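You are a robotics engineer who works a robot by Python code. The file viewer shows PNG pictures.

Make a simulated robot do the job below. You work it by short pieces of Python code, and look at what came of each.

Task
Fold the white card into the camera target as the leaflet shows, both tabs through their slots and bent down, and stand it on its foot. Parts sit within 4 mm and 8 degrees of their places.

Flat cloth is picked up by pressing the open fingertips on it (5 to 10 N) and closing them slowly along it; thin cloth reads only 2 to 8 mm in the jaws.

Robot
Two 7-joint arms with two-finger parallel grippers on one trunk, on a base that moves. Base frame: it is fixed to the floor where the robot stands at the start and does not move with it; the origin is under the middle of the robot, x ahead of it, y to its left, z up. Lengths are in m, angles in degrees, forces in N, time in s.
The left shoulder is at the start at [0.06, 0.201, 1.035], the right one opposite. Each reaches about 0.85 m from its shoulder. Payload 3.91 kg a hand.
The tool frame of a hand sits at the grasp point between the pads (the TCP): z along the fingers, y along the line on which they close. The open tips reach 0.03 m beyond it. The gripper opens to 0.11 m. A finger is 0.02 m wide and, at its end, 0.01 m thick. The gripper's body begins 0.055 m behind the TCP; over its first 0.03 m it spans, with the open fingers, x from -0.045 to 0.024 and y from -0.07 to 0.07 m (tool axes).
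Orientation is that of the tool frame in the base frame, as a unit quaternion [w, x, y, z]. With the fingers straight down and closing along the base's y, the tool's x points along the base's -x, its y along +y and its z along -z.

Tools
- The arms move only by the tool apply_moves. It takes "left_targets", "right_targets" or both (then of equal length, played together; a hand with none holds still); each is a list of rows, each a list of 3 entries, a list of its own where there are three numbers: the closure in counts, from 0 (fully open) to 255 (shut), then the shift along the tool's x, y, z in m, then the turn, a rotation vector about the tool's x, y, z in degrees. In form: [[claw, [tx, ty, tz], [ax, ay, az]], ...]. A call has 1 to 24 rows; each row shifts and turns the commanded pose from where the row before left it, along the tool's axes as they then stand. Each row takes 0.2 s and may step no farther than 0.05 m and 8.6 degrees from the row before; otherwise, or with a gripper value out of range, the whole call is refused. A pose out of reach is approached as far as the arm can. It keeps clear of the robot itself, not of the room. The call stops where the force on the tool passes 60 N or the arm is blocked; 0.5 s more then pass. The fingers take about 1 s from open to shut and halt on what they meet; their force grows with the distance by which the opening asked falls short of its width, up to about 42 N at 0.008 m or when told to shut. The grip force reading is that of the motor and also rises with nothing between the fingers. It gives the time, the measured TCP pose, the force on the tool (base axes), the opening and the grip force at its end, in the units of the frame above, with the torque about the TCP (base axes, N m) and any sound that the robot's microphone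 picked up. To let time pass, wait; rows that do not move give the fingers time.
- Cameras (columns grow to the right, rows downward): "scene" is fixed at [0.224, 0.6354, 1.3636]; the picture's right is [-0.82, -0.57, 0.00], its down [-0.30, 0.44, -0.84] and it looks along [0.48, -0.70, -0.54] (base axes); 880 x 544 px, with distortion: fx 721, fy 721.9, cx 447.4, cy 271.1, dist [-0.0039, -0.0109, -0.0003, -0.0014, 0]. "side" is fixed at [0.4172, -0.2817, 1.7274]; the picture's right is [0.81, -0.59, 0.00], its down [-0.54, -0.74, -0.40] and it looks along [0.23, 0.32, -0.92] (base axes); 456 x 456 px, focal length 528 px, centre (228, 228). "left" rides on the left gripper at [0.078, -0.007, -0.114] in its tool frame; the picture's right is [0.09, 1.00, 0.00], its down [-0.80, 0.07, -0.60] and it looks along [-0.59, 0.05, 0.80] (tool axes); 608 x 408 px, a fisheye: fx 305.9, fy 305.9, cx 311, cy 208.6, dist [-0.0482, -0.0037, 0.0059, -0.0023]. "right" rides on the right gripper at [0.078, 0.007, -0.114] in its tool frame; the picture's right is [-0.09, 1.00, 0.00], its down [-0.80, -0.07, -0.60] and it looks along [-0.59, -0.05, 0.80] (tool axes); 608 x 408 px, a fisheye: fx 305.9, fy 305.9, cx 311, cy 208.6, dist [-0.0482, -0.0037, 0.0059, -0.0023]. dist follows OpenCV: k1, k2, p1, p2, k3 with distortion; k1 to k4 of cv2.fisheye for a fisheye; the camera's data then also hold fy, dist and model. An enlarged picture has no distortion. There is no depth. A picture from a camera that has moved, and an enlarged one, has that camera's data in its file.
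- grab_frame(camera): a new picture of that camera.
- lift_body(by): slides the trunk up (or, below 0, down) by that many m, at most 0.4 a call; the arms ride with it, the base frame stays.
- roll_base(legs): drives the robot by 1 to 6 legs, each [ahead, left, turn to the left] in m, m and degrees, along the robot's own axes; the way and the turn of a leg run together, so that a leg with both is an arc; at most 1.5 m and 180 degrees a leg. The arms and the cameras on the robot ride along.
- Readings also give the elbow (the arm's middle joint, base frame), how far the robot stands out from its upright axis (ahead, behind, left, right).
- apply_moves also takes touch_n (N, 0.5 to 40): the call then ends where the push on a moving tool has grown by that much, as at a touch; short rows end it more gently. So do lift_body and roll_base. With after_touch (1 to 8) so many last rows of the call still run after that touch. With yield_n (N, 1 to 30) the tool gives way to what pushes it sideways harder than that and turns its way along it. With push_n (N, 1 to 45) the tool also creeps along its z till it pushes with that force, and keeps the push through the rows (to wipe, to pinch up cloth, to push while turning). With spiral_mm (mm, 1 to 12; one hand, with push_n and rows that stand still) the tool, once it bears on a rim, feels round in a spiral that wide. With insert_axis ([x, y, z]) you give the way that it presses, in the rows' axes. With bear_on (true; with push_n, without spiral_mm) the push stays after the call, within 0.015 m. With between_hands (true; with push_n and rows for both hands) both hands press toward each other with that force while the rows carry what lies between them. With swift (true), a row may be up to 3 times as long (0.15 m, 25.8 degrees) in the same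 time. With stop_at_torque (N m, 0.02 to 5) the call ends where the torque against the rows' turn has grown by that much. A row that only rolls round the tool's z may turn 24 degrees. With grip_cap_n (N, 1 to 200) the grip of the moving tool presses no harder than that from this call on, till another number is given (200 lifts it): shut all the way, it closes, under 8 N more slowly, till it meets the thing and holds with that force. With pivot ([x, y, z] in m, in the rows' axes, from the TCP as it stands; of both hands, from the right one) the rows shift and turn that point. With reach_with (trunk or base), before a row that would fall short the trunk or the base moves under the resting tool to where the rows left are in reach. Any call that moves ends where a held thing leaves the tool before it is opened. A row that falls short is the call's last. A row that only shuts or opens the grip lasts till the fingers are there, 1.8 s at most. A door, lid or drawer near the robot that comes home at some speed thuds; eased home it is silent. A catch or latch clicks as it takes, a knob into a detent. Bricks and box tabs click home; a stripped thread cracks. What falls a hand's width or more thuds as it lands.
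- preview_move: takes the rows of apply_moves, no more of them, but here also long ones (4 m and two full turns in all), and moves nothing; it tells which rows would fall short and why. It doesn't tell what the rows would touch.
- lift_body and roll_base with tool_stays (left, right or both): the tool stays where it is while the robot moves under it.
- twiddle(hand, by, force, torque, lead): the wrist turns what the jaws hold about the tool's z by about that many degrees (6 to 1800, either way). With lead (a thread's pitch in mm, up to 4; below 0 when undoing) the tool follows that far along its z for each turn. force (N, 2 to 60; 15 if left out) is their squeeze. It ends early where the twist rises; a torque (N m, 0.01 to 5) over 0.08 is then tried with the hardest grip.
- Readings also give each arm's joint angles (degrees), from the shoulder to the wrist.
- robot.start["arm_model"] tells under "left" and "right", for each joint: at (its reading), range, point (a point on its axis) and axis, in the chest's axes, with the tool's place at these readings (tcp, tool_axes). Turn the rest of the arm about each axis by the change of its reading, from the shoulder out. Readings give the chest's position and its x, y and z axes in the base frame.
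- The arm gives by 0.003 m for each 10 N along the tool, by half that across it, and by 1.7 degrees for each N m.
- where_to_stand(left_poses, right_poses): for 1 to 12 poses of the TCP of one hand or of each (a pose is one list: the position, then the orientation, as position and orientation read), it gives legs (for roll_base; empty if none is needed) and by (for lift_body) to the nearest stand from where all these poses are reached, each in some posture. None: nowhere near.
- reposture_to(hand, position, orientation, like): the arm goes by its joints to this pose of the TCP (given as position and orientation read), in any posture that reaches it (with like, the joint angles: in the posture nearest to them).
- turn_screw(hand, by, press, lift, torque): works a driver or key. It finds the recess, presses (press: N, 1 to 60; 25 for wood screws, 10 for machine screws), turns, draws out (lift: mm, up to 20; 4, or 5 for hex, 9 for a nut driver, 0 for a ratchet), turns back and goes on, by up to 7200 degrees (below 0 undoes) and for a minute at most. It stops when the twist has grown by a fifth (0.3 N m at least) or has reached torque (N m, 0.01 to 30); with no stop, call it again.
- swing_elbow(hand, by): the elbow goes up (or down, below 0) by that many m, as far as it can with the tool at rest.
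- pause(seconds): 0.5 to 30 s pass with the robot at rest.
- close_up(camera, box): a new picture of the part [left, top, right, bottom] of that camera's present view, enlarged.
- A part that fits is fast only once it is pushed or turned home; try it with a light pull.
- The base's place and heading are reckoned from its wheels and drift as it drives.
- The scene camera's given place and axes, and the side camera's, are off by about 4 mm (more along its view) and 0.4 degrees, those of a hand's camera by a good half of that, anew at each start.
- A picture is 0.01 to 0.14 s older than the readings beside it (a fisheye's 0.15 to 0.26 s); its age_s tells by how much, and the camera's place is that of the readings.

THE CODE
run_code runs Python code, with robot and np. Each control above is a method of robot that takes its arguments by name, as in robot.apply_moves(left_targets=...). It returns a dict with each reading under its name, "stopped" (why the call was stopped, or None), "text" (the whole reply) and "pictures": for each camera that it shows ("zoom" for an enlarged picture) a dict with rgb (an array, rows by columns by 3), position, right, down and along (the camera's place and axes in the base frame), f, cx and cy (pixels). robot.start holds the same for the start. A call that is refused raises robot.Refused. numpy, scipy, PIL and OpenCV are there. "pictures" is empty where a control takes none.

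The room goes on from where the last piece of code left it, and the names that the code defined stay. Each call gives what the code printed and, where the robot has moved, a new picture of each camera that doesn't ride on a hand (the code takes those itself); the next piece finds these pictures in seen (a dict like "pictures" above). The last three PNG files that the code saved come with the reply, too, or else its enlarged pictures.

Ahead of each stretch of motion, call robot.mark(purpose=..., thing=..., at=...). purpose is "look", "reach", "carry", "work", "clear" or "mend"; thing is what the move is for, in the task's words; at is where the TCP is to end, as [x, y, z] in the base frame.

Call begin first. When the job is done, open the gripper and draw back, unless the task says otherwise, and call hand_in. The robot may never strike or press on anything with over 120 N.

Request:
begin()

```text
The code runs in /workdir/runs/start0.
t: 0.0
left_position: [0.4414, 0.0642, 1.0106]
left_orientation: [0.001, 0.0, 1.0, 0.0]
left_ft_force: [-0.6, 0.0, -0.1]
left_ft_torque: [0.0, -0.01, 0.01]
left_opening: 0.1099
left_grip_force: 0.1
left_joint angles: [-32.1, 29.2, -7.4, 94.4, -15.8, 66.2, 33.0]
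left_elbow: [0.2002, 0.2206, 1.3417]
right_position: [0.3691, -0.3465, 1.017]
right_orientation: [-0.001, 0.0, 1.0, 0.001]
right_ft_force: [-0.9, -0.2, 0.0]
right_ft_torque: [-0.04, 0.01, -0.01]
right_opening: 0.1099
right_grip_force: 0.1
right_joint angles: [6.1, 3.9, -7.4, 107.0, -20.9, 65.7, -5.4]
right_elbow: [0.0782, -0.3225, 1.3513]
trunk travel left (down, up): [-0.479, 0.111]
robot x, y, heading: [0.0015, 0.0019, 0.1]
stands out: [0.493, 0.287, 0.296, 0.417]
chest position: [0.0023, -0.0013, 1.0341]
chest axes: [[1.0, 0.0, -0.0015], [0.0, 1.0, 0.0006], [0.0015, -0.0006, 1.0]]
at 0 s; pictures: scene, side
```

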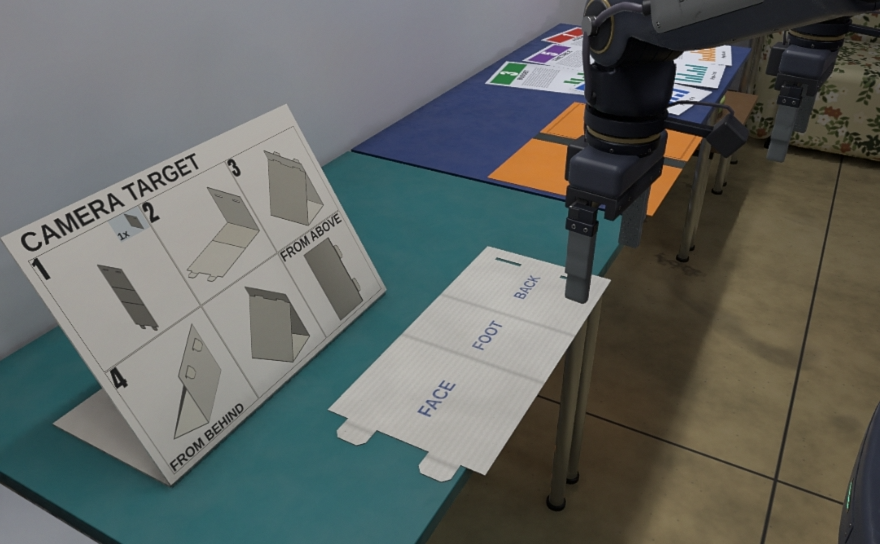

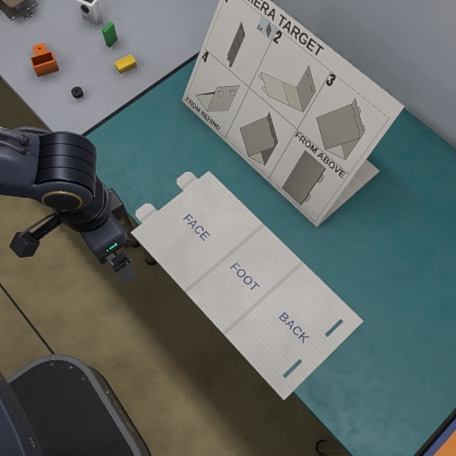

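```python
from PIL import Image
import cv2
def sv(p,name): Image.fromarray(p['rgb']).save(name)
r=robot.close_up(camera='scene',box=[0,90,400,500]); sv(r['pictures']['zoom'],'a.png'); print(r['text']); print({k:(v if k!='rgb' else v.shape) for k,v in r['pictures']['zoom'].items()})
r=robot.close_up(camera='side',box=[170,0,410,240]); sv(r['pictures']['zoom'],'b.png')
r=robot.close_up(camera='side',box=[120,160,370,410]); sv(r['pictures']['zoom'],'c.png')
print(robot.start.keys()); print(robot.start['arm_model'])
```

```text
1.32 times; it has an f, cx and cy of its own
{'position': array([0.224 , 0.6354, 1.3636]), 'right': array([-0.8246, -0.5657,  0.    ]), 'down': array([-0.3043,  0.4435, -0.8431]), 'along': array([ 0.477 , -0.6952, -0.5378]), 'f': 952.0, 'cx': 593.4, 'cy': 239.0, 'age_s': 0.047, 'rgb': (542, 880, 3)}
dict_keys(['stopped', 'text', 't', 'left_position', 'left_orientation', 'left_ft_force', 'left_ft_torque', 'left_opening', 'left_grip_force', 'left_joint angles', 'left_elbow', 'right_position', 'right_orientation', 'right_ft_force', 'right_ft_torque', 'right_opening', 'right_grip_force', 'right_joint angles', 'right_elbow', 'trunk travel left (down, up)', 'robot x, y, heading', 'stands out', 'chest position', 'chest axes', 'pictures', 'arm_model'])
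{'left': {'at': [-32.08, 29.22, -7.38, 94.4, -15.85, 66.2, 33.0], 'range': [[-129.0, 129.0], [-84.0, 118.0], [-147.0, 147.0], [2.0, 152.0], [-164.0, 164.0], [-115.0, 115.0], [-172.0, 172.0]], 'point': [[0.0587, 0.1468, -0.151], [0.0584, 0.2021, 0.0002], [0.1002, 0.2078, 0.0924], [0.1978, 0.2211, 0.3075], [0.2745, 0.1713, 0.2674], [0.4375, 0.0656, 0.1822], [0.4376, 0.0655, 0.1122]], 'axis': [[-0.0014, 0.3435, 0.9392], [0.5315, 0.7958, -0.2903], [-0.4122, -0.0563, -0.9093], [0.432, 0.8666, -0.2496], [-0.7682, 0.4986, 0.4017], [0.5447, 0.8387, 0.0006], [-0.002, 0.0006, 1.0]], 'slides': [False, False, False, False, False, False, False], 'tcp': [0.4379, 0.0654, -0.0228], 'tool_axes': [[-1.0, -0.0001, -0.002], [-0.0001, 1.0, -0.0006], [0.002, -0.0006, -1.0]]}, 'right': {'at': [6.13, 3.92, -7.37, 106.98, -20.87, 65.74, -5.37], 'range': [[-129.0, 129.0], [-84.0, 118.0], [-147.0, 147.0], [2.0, 152.0], [-164.0, 164.0], [-115.0, 115.0], [-172.0, 172.0]], 'point': [[0.0587, -0.1456, -0.1508], [0.0584, -0.2007, 0.0004], [0.0652, -0.2361, 0.0953], [0.081, -0.3185, 0.3165], [0.1717, -0.327, 0.2756], [0.3644, -0.3452, 0.1889], [0.3646, -0.3452, 0.1189]], 'axis': [[0.0014, 0.3423, -0.9396], [0.1062, 0.9342, 0.3405], [0.0666, -0.3484, 0.935], [0.2326, 0.9167, 0.325], [0.9086, -0.0855, -0.4089], [0.0937, 0.9956, -0.0001], [0.002, -0.0003, -1.0]], 'slides': [False, False, False, False, False, False, False], 'tcp': [0.3648, -0.3452, -0.0161], 'tool_axes': [[-1.0, 0.0, -0.002], [0.0, 1.0, -0.0003], [0.002, -0.0003, -1.0]]}}
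at 0 s; pictures: a.png, b.png, c.png
```

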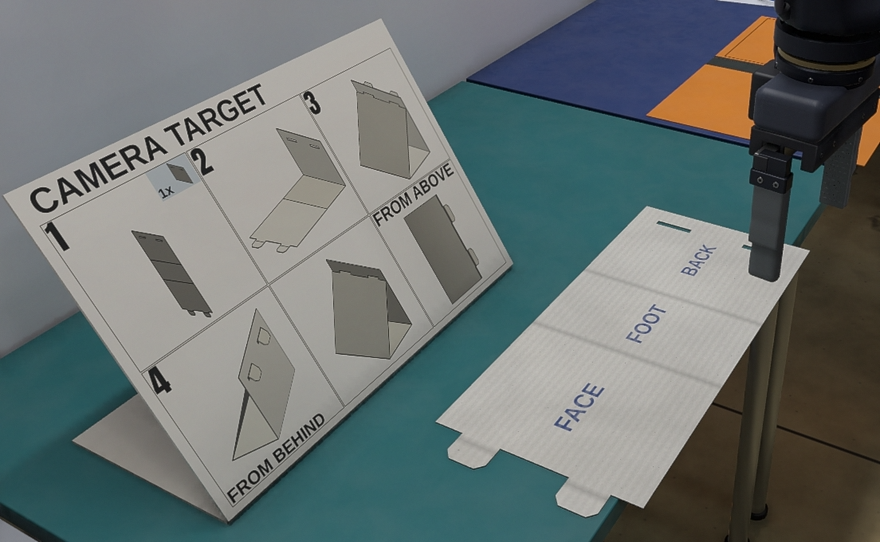

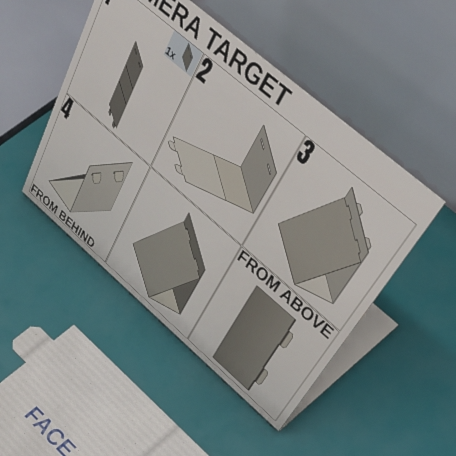

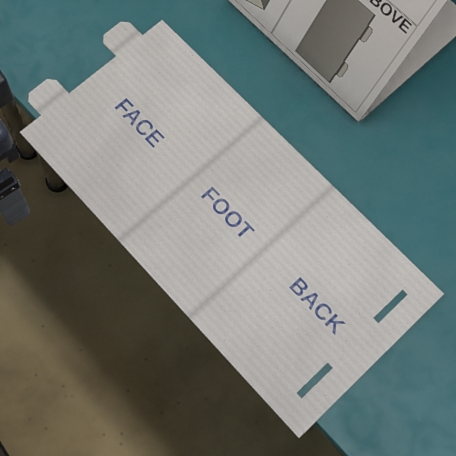

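```python
def zoom(cam,box,name=None):
    p=robot.close_up(camera=cam,box=box)['pictures']['zoom']
    if name: sv(p,name)
    return p
z1=zoom('scene',[130,290,270,460],'a.png')
z2=zoom('scene',[230,230,380,380],'b.png')
z3=zoom('scene',[170,135,340,300],'c.png')
```

```text
at 0 s; pictures: a.png, b.png, c.png
```

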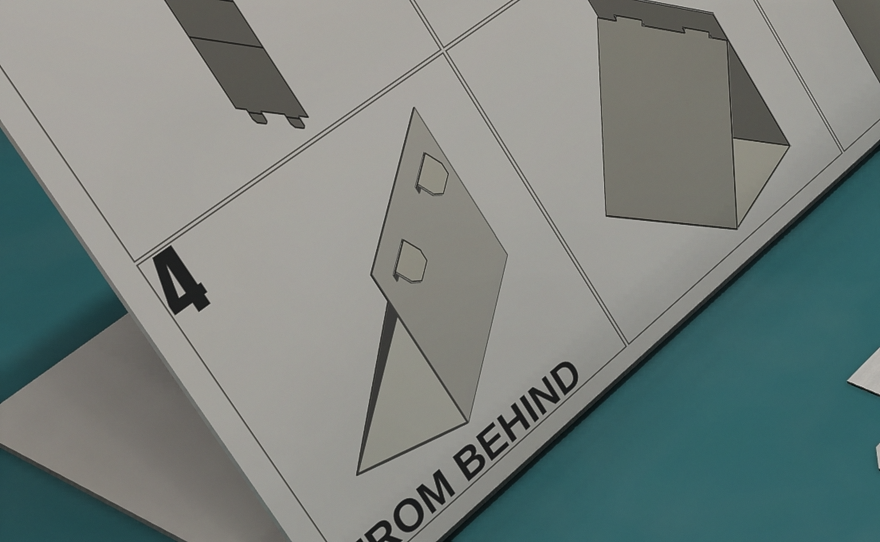

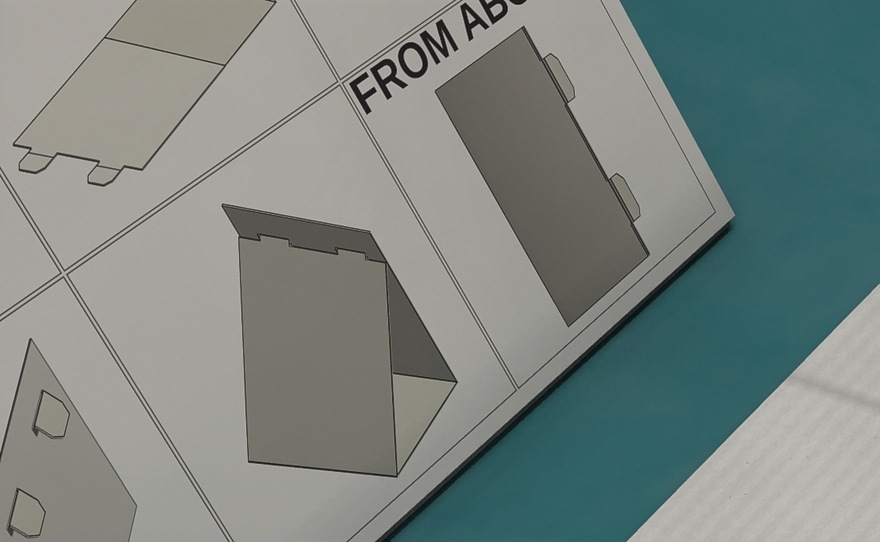

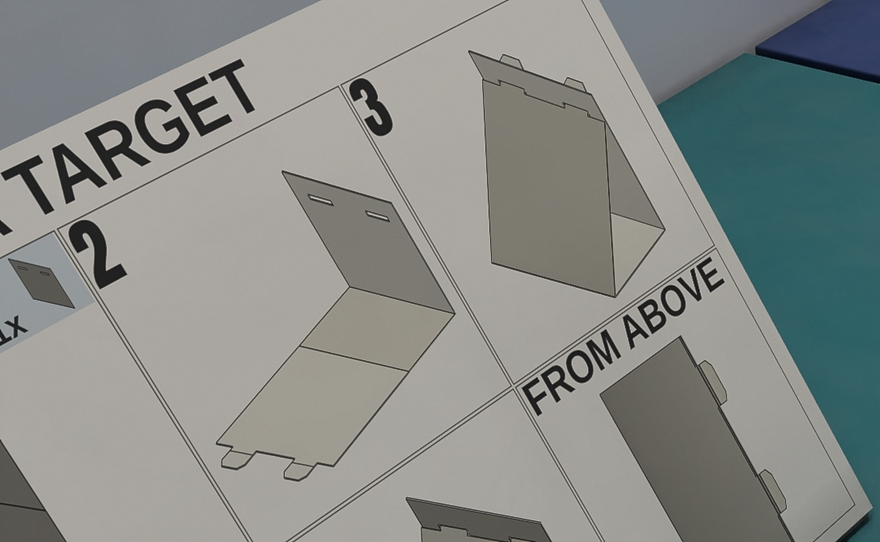

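```python
def ray(p,u,v):
    f=p['f']; fy=p.get('fy',f)
    K=np.array([[f,0,p['cx']],[0,fy,p['cy']],[0,0,1.]])
    pt=np.array([[[u,v]]],float)
    if 'dist' in p:
        if 'fish' in str(p.get('model','')):
            q=cv2.fisheye.undistortPoints(pt,K,np.array(p['dist'],float))[0,0]
        else: q=cv2.undistortPoints(pt,K,np.array(p['dist'],float))[0,0]
    else: q=np.array([(u-p['cx'])/f,(v-p['cy'])/fy])
    d=q[0]*np.array(p['right'])+q[1]*np.array(p['down'])+np.array(p['along'])
    return np.array(p['position'],float),d/np.linalg.norm(d)
def proj(p,X):
    X=np.atleast_2d(np.array(X,float))-np.array(p['position'])
    c=np.stack([X@np.array(p['right']),X@np.array(p['down']),X@np.array(p['along'])],1)
    f=p['f']; fy=p.get('fy',f)
    K=np.array([[f,0,p['cx']],[0,fy,p['cy']],[0,0,1.]])
    if 'dist' in p:
        if 'fish' in str(p.get('model','')):
            return cv2.fisheye.projectPoints(c[None],np.zeros(3),np.zeros(3),K,np.array(p['dist'],float))[0][0]
        return cv2.projectPoints(c,np.zeros(3),np.zeros(3),K,np.array(p['dist'],float))[0][:,0]
    return np.stack([c[:,0]/c[:,2]*f+p['cx'],c[:,1]/c[:,2]*fy+p['cy']],1)
def tri(*rs):
    A=np.zeros((3,3));b=np.zeros(3)
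    for o,d in rs:
        M=np.eye(3)-np.outer(d,d);A+=M;b+=M@o
    X=np.linalg.solve(A,b)
    return X,[round(float(np.linalg.norm(np.cross(X-o,d))),4) for o,d in rs]
def onz(p,u,v,z):
    o,d=ray(p,u,v);return o+d*(z-o[2])/d[2]
np.set_printoptions(precision=4,suppress=True)
S0=robot.start['pictures']
for c in S0: print({k:v for k,v in S0[c].items() if k!='rgb'})
zl=zoom('scene',[0,90,400,500])
H=cv2.getPerspectiveTransform(np.float32([[4,195],[381,18],[513,266],[228,521]]),np.float32([[0,0],[1200,0],[1200,850],[0,850]]))
Image.fromarray(cv2.warpPerspective(zl['rgb'],H,(1200,850),flags=cv2.INTER_CUBIC)).save('a.png')
zs=zoom('scene',[320,235,620,495],'b.png')
zd=zoom('side',[120,160,370,410]); Image.fromarray(zd['rgb']).resize((912,912),Image.BICUBIC).save('c.png')
```

```text
{'position': array([0.224 , 0.6354, 1.3636]), 'right': array([-0.8246, -0.5657,  0.    ]), 'down': array([-0.3043,  0.4435, -0.8431]), 'along': array([ 0.477 , -0.6952, -0.5378]), 'f': 721.0, 'cx': 447.4, 'cy': 271.1, 'fy': 721.9, 'dist': array([-0.0039, -0.0109, -0.0003, -0.0014,  0.    ]), 'model': 'radial', 'age_s': 0.047}
{'position': array([ 0.2905, -0.34  ,  1.1304]), 'right': array([ 0.0873,  0.9962, -0.0003]), 'down': array([ 0.8021, -0.0702,  0.593 ]), 'along': array([ 0.5908, -0.0521, -0.8051]), 'f': 305.9, 'cx': 311.0, 'cy': 208.6, 'fy': 305.9, 'dist': array([-0.0482, -0.0037,  0.0059, -0.0023]), 'model': 'fisheye', 'age_s': 0.191}
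{'position': array([0.3659, 0.057 , 1.1252]), 'right': array([-0.088 ,  0.9961,  0.001 ]), 'down': array([0.8017, 0.0701, 0.5936]), 'along': array([ 0.5913,  0.0531, -0.8048]), 'f': 305.9, 'cx': 311.0, 'cy': 208.6, 'fy': 305.9, 'dist': array([-0.0482, -0.0037,  0.0059, -0.0023]), 'model': 'fisheye', 'age_s': 0.241}
{'position': array([ 0.4172, -0.2817,  1.7274]), 'right': array([ 0.8081, -0.589 ,  0.    ]), 'down': array([-0.5407, -0.7419, -0.3965]), 'along': array([ 0.2336,  0.3204, -0.918 ]), 'f': 528.4, 'cx': 228.0, 'cy': 228.0, 'age_s': 0.021}
at 0 s; pictures: a.png, b.png, c.png
```

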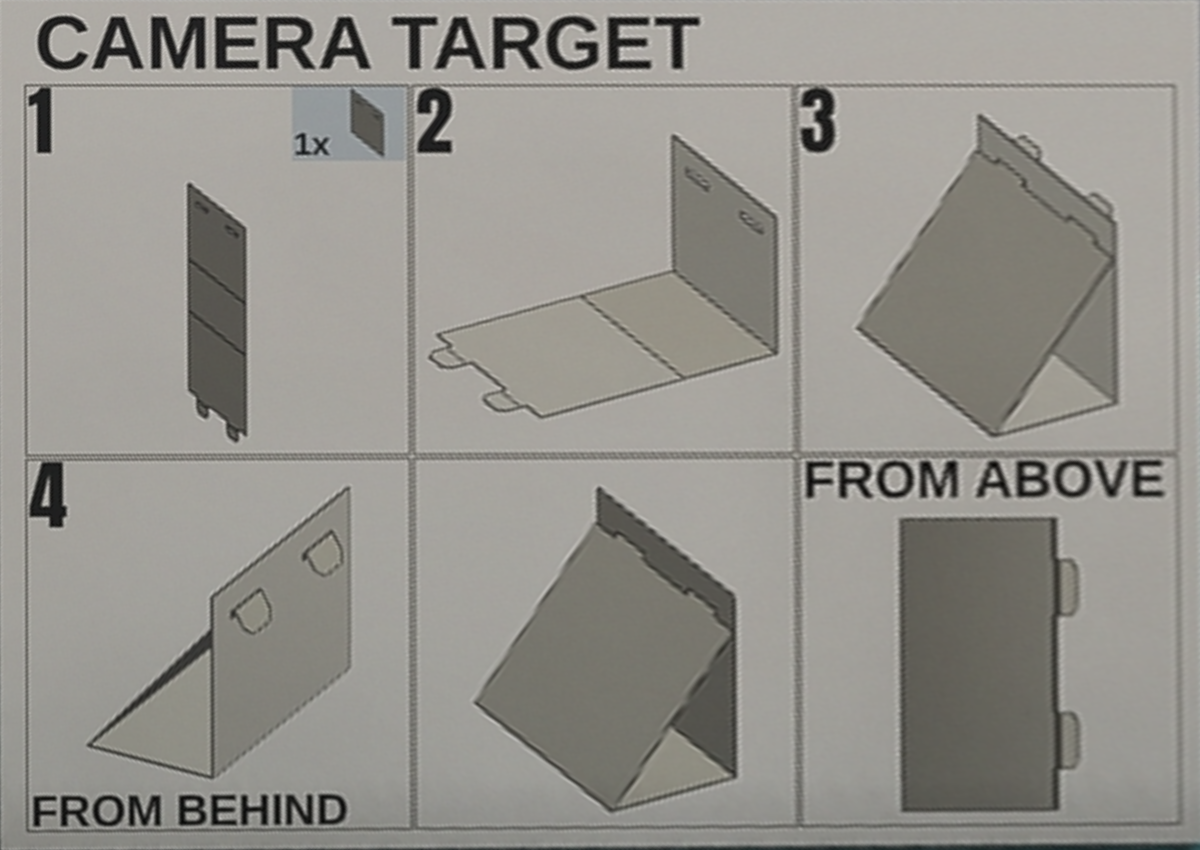

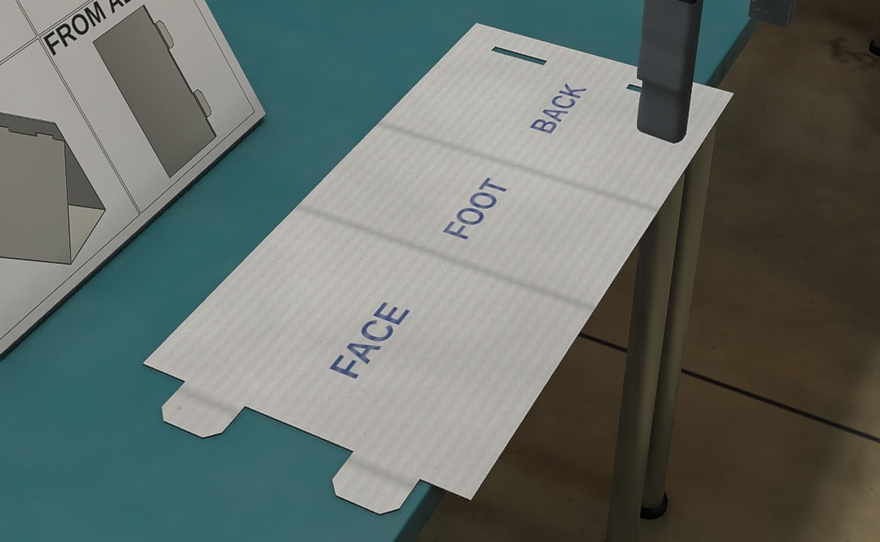

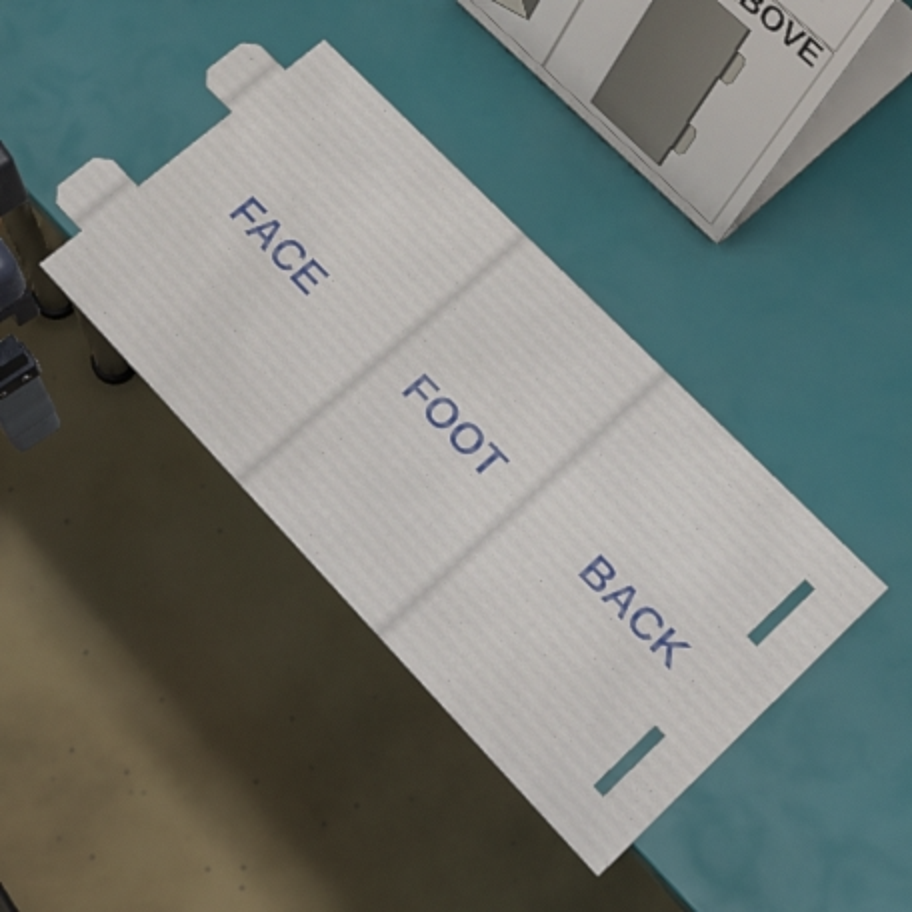

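```python
sc={'face_far':(143.5,363.5),'face_near':(471.5,499.5),'back_far':(476.5,23),'back_near':(734,93.5)}
sd={'face_far':(324.5,39.5),'face_near':(39,263),'back_far':(888.5,588),'back_near':(599,876.5)}
P={}
for k in sc:
    X,e=tri(ray(zs,*sc[k]),ray(zd,sd[k][0]/2-.25,sd[k][1]/2-.25));P[k]=X;print(k,X,e)
for c in ['left','right']:
    p=robot.grab_frame(camera=c)['pictures'][c]; Image.fromarray(p['rgb']).resize((1216,816),Image.BICUBIC).save(c+'.png')
```

```text
face_far [0.7079 0.1866 0.7555] [0.0013, 0.0013]
face_near [0.4997 0.1647 0.7543] [0.0027, 0.0027]
back_far [ 0.7514 -0.245   0.7609] [0.0038, 0.0038]
back_near [ 0.5447 -0.268   0.7585] [0.0051, 0.0051]
at 0 s; pictures: left.png, right.png
```

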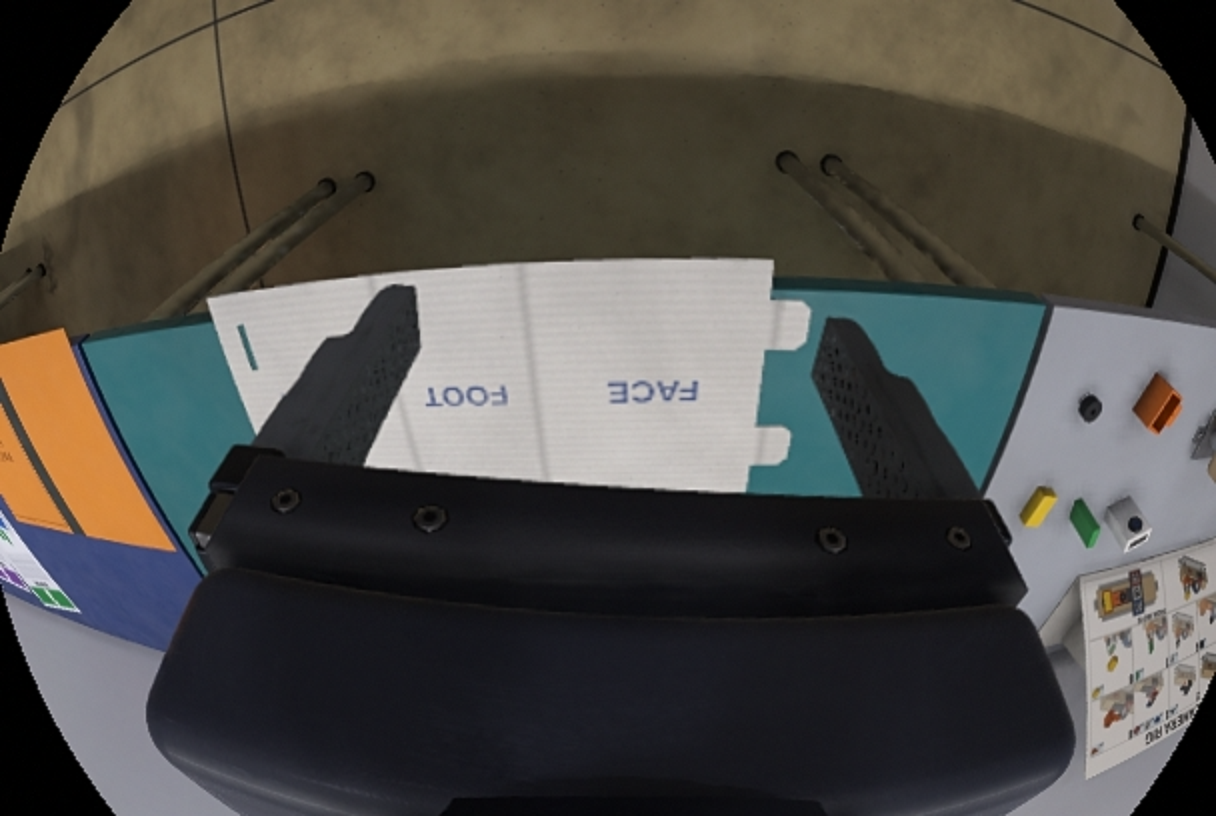

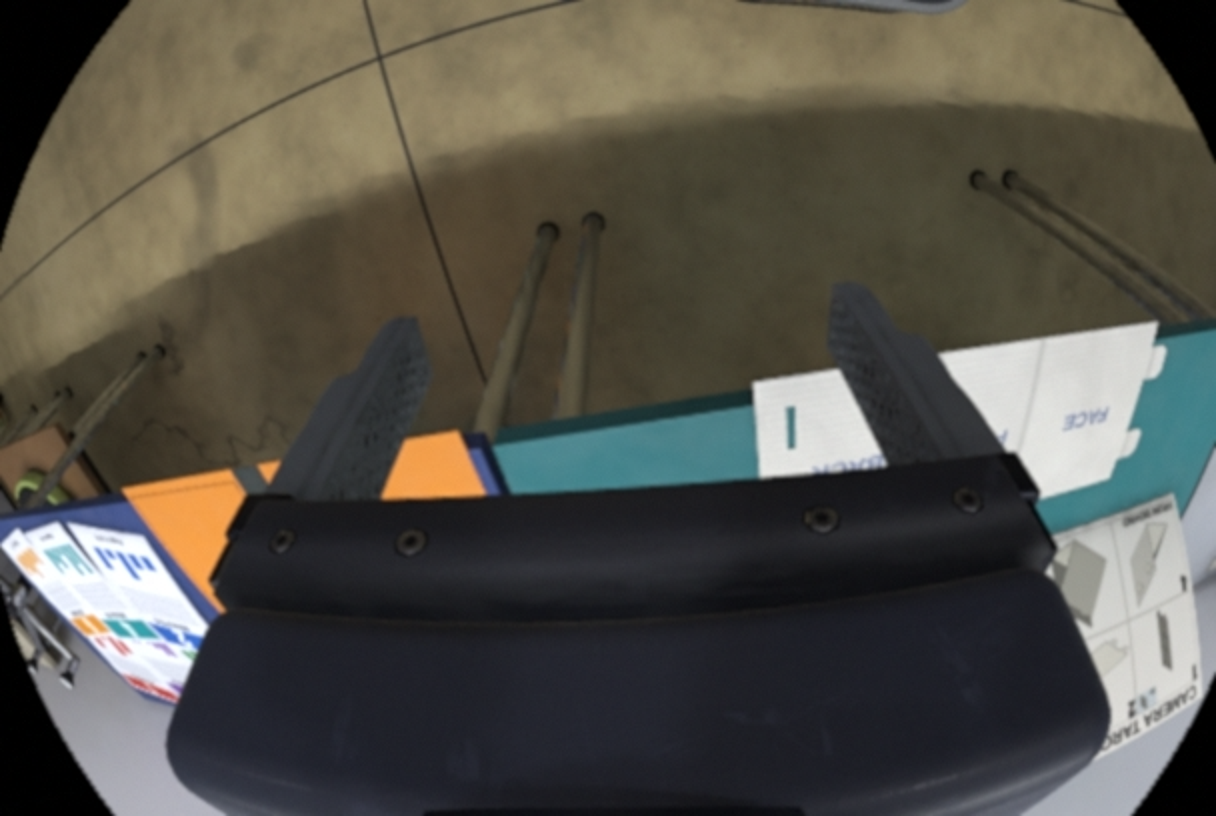

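```python
def ortho(p,O,ex,ey,xr,yr,res=0.0004):
    xs=np.arange(xr[0],xr[1],res); ys=np.arange(yr[0],yr[1],res)
    G=np.array(O)+xs[None,:,None]*np.array(ex)+ys[:,None,None]*np.array(ey)
    uv=proj(p,G.reshape(-1,3)).reshape(len(ys),len(xs),2).astype(np.float32)
    im=cv2.remap(p['rgb'],uv[...,0],uv[...,1],cv2.INTER_CUBIC)
    h,w=p['rgb'].shape[:2]
    m=(uv[...,0]>1)&(uv[...,0]<w-2)&(uv[...,1]>1)&(uv[...,1]<h-2)
    return im,m
Z={'side':[],'scene':[],'left':[],'right':[]}
for u in range(120,370,80):
    for v in range(160,400,80):
        Z['side'].append(zoom('side',[u-5,v-5,u+90,v+90]))
for u in (320,470):
    for v in (235,320,405):
        Z['scene'].append(zoom('scene',[u-5,v-5,u+160,v+95]))
Z['left']=[zoom('left',[90,120,260,250]),zoom('left',[245,120,415,255])]
Z['right']=[zoom('right',[360,150,490,250]),zoom('right',[470,150,600,260])]
z0=0.757
A=onz(zd,39/2-.25,263/2-.25,z0);B=onz(zd,599/2-.25,876.5/2-.25,z0)
eu=(B-A)/np.linalg.norm(B-A); ev=np.cross([0,0,1],eu)
print(A,B,eu,ev,np.linalg.norm(B-A))
def mosaic(ps,O,ex,ey,xr,yr,res=0.0004):
    out=None
    for p in ps:
        im,m=ortho(p,O,ex,ey,xr,yr,res)
        if out is None: out=np.zeros_like(im)
        out[m]=im[m]
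    return out
Image.fromarray(mosaic(Z['side'],A,eu,-ev,[-0.06,0.46],[-0.24,0.02])).save('a.png')
Image.fromarray(mosaic(Z['scene'],A,eu,-ev,[-0.06,0.46],[-0.24,0.02])).save('b.png')
Image.fromarray(mosaic(Z['left'],A,eu,-ev,[-0.06,0.46],[-0.24,0.02])).save('c.png')
```

```text
[0.502  0.1645 0.757 ] [ 0.5499 -0.2667  0.757 ] [ 0.1103 -0.9939  0.    ] [ 0.9939  0.1103 -0.    ] 0.4337973905814475
at 0 s; pictures: a.png, b.png, c.png
```

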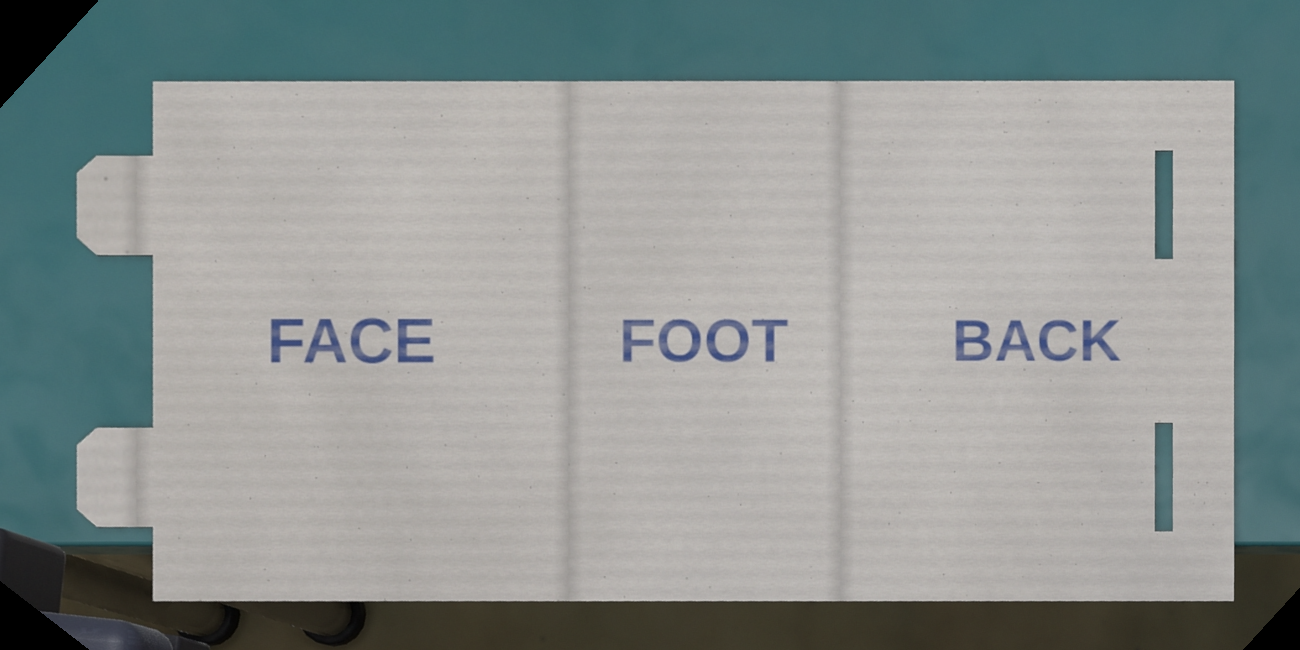

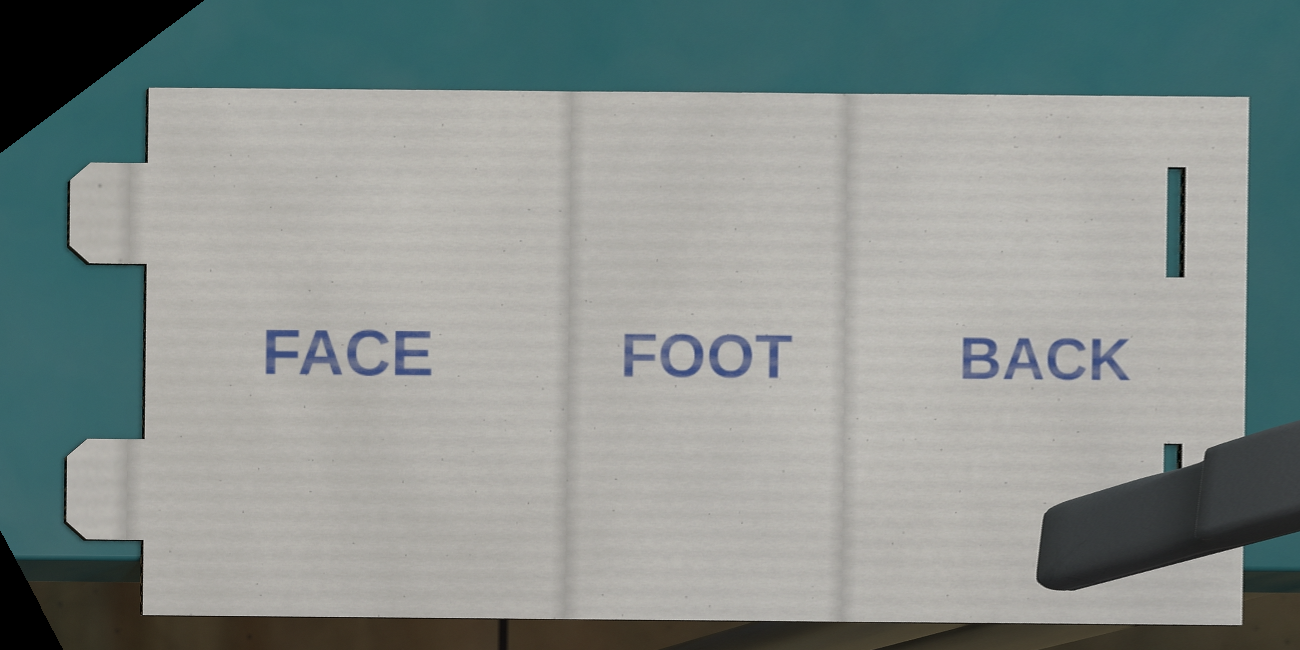

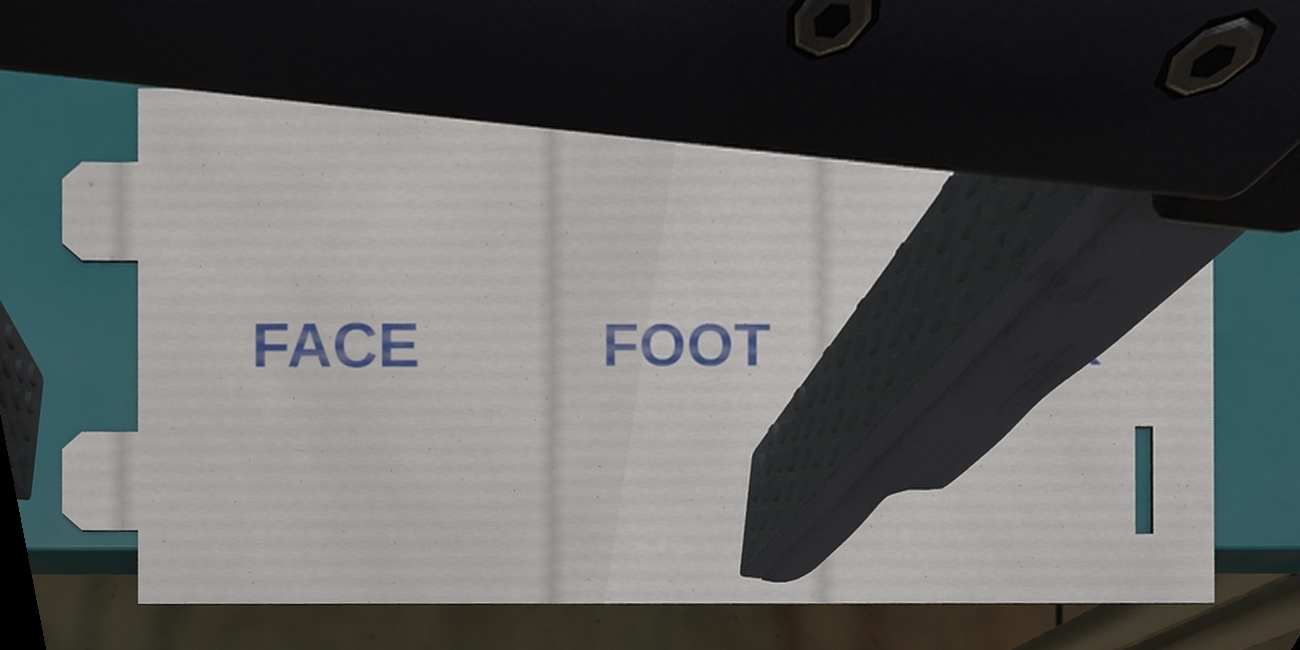

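```python
FZ={}
FZ['l1']=zoom('left',[150,125,250,192]);FZ['l2']=zoom('left',[370,142,470,209])
FZ['r1']=zoom('right',[152,142,252,209]);FZ['r2']=zoom('right',[372,125,472,192])
Image.fromarray(np.vstack([np.hstack([FZ['l1']['rgb'],FZ['l2']['rgb']]),np.hstack([FZ['r1']['rgb'],FZ['r2']['rgb']])])).point(lambda v:int(255*(v/255)**0.6)).save('a.png')
for k in FZ: print(k,{a:(b if a!='rgb' else b.shape) for a,b in FZ[k].items()})
from scipy.spatial.transform import Rotation as Rot
def q2R(q): return Rot.from_quat([q[1],q[2],q[3],q[0]]).as_matrix()
def R2q(R):
    q=Rot.from_matrix(R).as_quat(); return [q[3],q[0],q[1],q[2]]
def pose(r,h): return np.array(r[h+'_position'],float),q2R(r[h+'_orientation'])
for k,h,s in (('l1','left',-1),('l2','left',1),('r1','right',-1),('r2','right',1)):
    p,R=pose(robot.start,h)
    print(k,proj(FZ[k],[p+R@np.array([x,s*0.055,0.03]) for x in (-0.01,0,0.01)]))
Image.fromarray(mosaic(Z['right'],A,eu,-ev,[-0.06,0.46],[-0.24,0.02])).save('b.png')
zh=zoom('scene',[520,0,860,320]);Image.fromarray(zh['rgb']).point(lambda v:int(255*(v/255)**0.6)).save('c.png')
```

```text
l1 {'position': array([0.3659, 0.057 , 1.1252]), 'right': array([-0.088 ,  0.9961,  0.001 ]), 'down': array([0.8017, 0.0701, 0.5936]), 'along': array([ 0.5913,  0.0531, -0.8048]), 'f': 1484.6, 'cx': 908.8, 'cy': 580.7, 'age_s': 0.241, 'rgb': (608, 608, 3)}
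l2 {'position': array([0.3659, 0.057 , 1.1252]), 'right': array([-0.088 ,  0.9961,  0.001 ]), 'down': array([0.8017, 0.0701, 0.5936]), 'along': array([ 0.5913,  0.0531, -0.8048]), 'f': 1523.2, 'cx': -298.0, 'cy': 492.5, 'age_s': 0.241, 'rgb': (608, 608, 3)}
r1 {'position': array([ 0.2905, -0.34  ,  1.1304]), 'right': array([ 0.0873,  0.9962, -0.0003]), 'down': array([ 0.8021, -0.0702,  0.593 ]), 'along': array([ 0.5908, -0.0521, -0.8051]), 'f': 1523.2, 'cx': 905.6, 'cy': 492.5, 'age_s': 0.191, 'rgb': (608, 608, 3)}
r2 {'position': array([ 0.2905, -0.34  ,  1.1304]), 'right': array([ 0.0873,  0.9962, -0.0003]), 'down': array([ 0.8021, -0.0702,  0.593 ]), 'along': array([ 0.5908, -0.0521, -0.8051]), 'f': 1484.6, 'cx': -301.2, 'cy': 580.7, 'age_s': 0.191, 'rgb': (608, 608, 3)}
l1 [[409.5661 394.867 ]
 [399.2357 312.7579]
 [388.1071 224.3037]]
l2 [[187.6597 377.3647]
 [213.2401 298.8246]
 [240.7243 214.4389]]
r1 [[429.8173 405.3968]
 [404.6973 328.3995]
 [377.708  245.6725]]
r2 [[203.511  424.529 ]
 [214.1485 344.0469]
 [225.6082 257.3448]]
at 0 s; pictures: a.png, b.png, c.png
```

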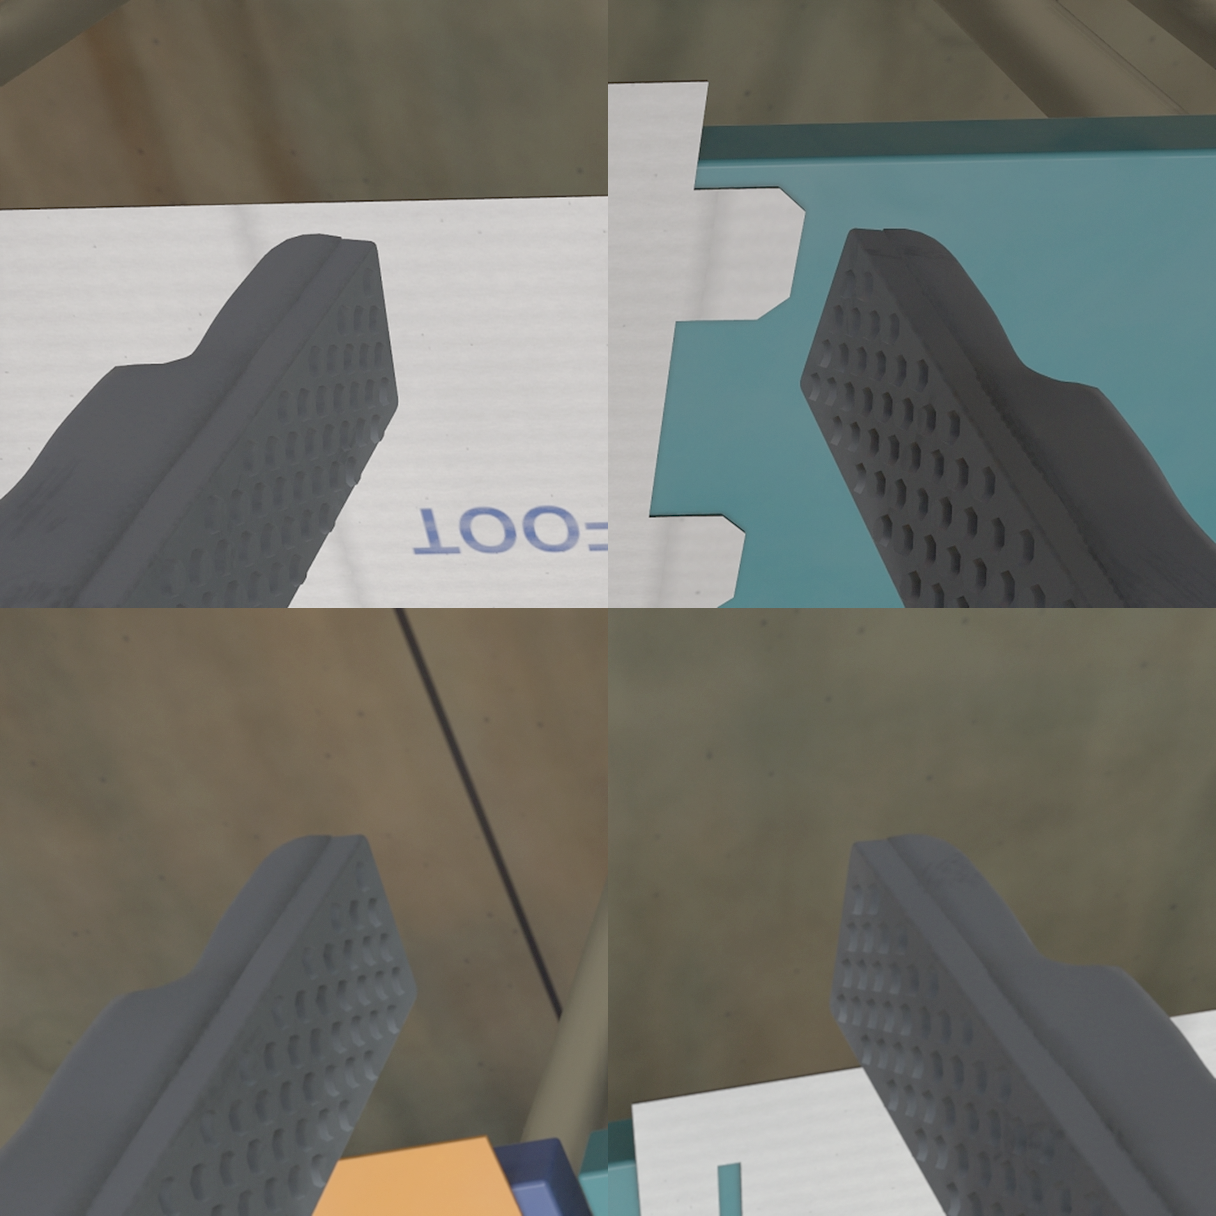

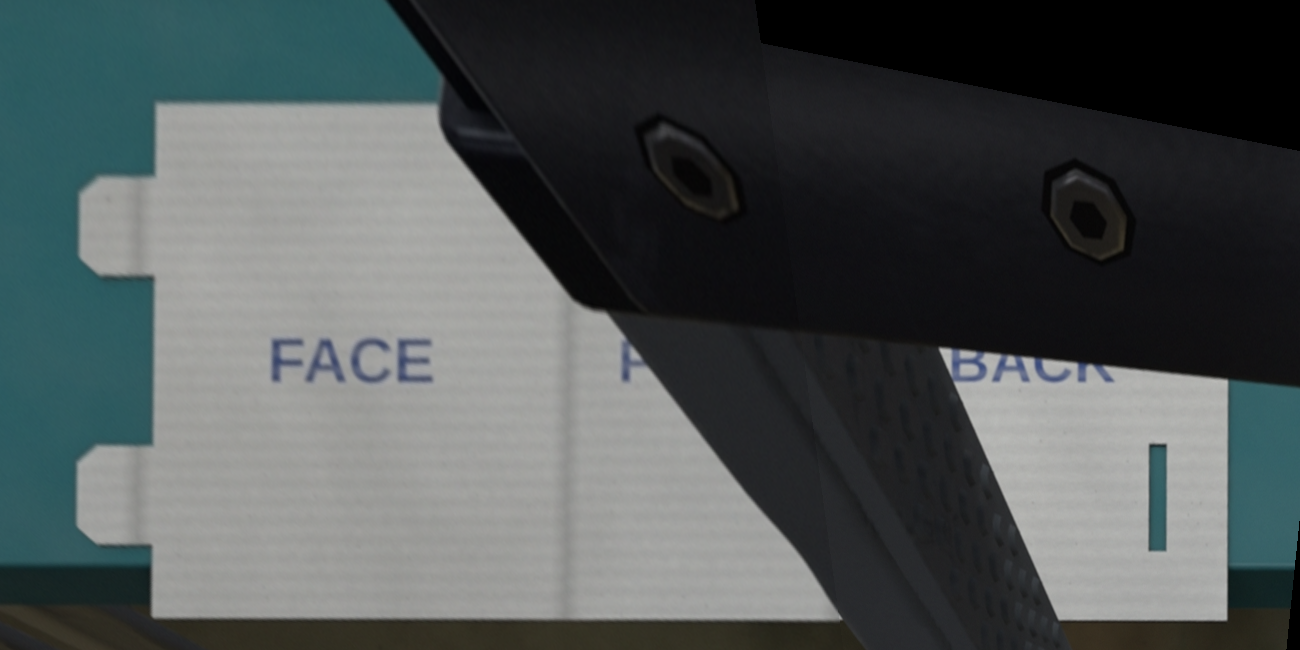

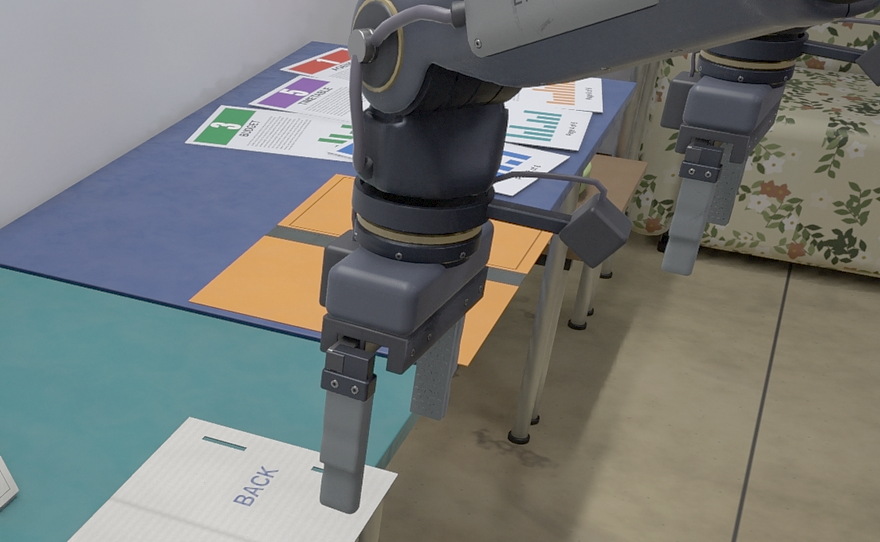

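```python
from scipy.optimize import least_squares
CAMS=['scene','side','left','right']
CAL={c:np.zeros(6) for c in CAMS}
def cor(p,c,cal=None):
    k=CAL[c] if cal is None else cal
    R=np.stack([p['right'],p['down'],p['along']],1)
    U,_,Vt=np.linalg.svd(R);R=U@Vt
    R2=R@Rot.from_rotvec(k[3:]).as_matrix()
    q=dict(p);q['position']=np.array(p['position'])+R@k[:3];q['right'],q['down'],q['along']=R2.T
    return q
# card model (u from the FACE crease, v from the near edge), from the side top view
def m(px,py): return ((px-568)*.0004,(601.2-py)*.0004)
M={'ff':m(153,81),'fn':m(153,601.2),'bf':m(1234.5,81),'bn':m(1234.5,601.2),'s1f':m(1155,422.5),'s1n':m(1155,531.5),'s2f':m(1155,150.5),'s2n':m(1155,259)}
ob={'side':{'ff':(153,81.5),'fn':(152.7,601),'bf':(1234.5,80.5),'bn':(1234.5,601.5),'s1f':(1155,422.5),'s1n':(1155,531.5),'s2f':(1155,150.5),'s2n':(1155,259)},
'scene':{'ff':(149,88),'fn':(143,614.5),'bf':(1249.5,97),'bn':(1242.5,625),'s2f':(1168,167.5),'s2n':(1166.5,277),'s1f':(1164.5,443.5)},
'left':{'ff':(138,88.5),'fn':(138,603.2),'bn':(1214.5,603.2),'s1f':(1135.5,426),'s1n':(1135.5,533.5)},
'right':{'ff':(156,102),'fn':(151.5,617.5),'bn':(1227.5,620.5),'s1f':(1149,443),'s1n':(1148.5,551)}}
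OBS=[]  # (cam,pic,kind,data,uv,sigma_px)
for c in ob:
    p=Z[c][0]
    for k,(px,py) in ob[c].items():
        X=A+eu*(-0.06+px*.0004)-ev*(-0.24+py*.0004)
        d=np.linalg.norm(X-p['position'])
        OBS.append((c,p,'card',M[k],proj(p,X)[0],p['f']*0.0003/d))
for k,h,s,a,b in (('l1','left',-1,(398,403),(376,243)),('l2','left',1,(192,384),(243,229)),('r1','right',-1,(417,385),(367,228)),('r2','right',1,(223,397),(245,235))):
    p,R=pose(robot.start,h)
    for sx,uv in ((-1,a),(1,b)): OBS.append((h,FZ[k],'fing',(p,R,sx,s,0.1099),np.array(uv,float),2.0))
def frame(x):
    e_u=np.array([np.sin(x[3]),-np.cos(x[3]),0]);e_v=np.array([np.cos(x[3]),np.sin(x[3]),0]);return x[:3],e_u,e_v
def resid(x):
    O,e_u,e_v=frame(x);s=x[4];r=[]
    cal={c:x[8+6*i:14+6*i] for i,c in enumerate(CAMS)}
    for c,p,kind,d,uv,sg in OBS:
        if kind=='card': X=O+s*(d[0]*e_u+d[1]*e_v)
        elif kind=='fing': X=d[0]+d[1]@np.array([d[2]*(0.0095+x[5]),d[3]*(d[4]/2+x[6]),0.03+x[7]])
        else: X=d
        r+=list((proj(cor(p,c,cal[c]),X)[0]-uv)/sg)
    for c in CAMS:
        k=1 if c in('scene','side') else .55
        r+=list(cal[c]/(k*np.array([.003,.003,.005,.005,.005,.005])))
    r+=list(x[5:8]/np.array([.001,.0004,.001]))
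    return np.array(r)
x0=np.zeros(32);x0[:3]=A+eu*0.167;x0[3]=0.11;x0[4]=1
def BA(x0):
    so=least_squares(resid,x0,x_scale=0.003);x=so.x
    sd=np.sqrt(np.diag(np.linalg.inv(so.jac.T@so.jac)))
    print('card',x[:8],'sd',sd[:8],'cost',so.cost,len(so.fun))
    for i,c in enumerate(CAMS): CAL[c]=x[8+6*i:14+6*i];print(c,CAL[c])
    return x
xb=BA(x0)
# leaflet angles
za=zoom('scene',[285,225,385,330],'a.png'); zb=zoom('scene',[160,315,235,445],'b.png'); zc=zoom('scene',[325,400,385,455],'c.png')
```

```text
card [ 0.521   0.0043  0.75    0.1073  1.0119 -0.0001  0.0004 -0.0006] sd [0.0007 0.0005 0.0014 0.0011 0.0017 0.0001 0.0003 0.0008] cost 13.99901770273383 93
scene [-0.0034  0.0025  0.0038 -0.0041 -0.0073 -0.0033]
side [-0.0012 -0.0008 -0.003   0.0024 -0.0001  0.0031]
left [ 0.0007 -0.0016  0.0006 -0.0035 -0.0019  0.0031]
right [-0.0006  0.0017  0.0034 -0.0029  0.0012  0.0006]
at 0 s; pictures: a.png, b.png, c.png
```

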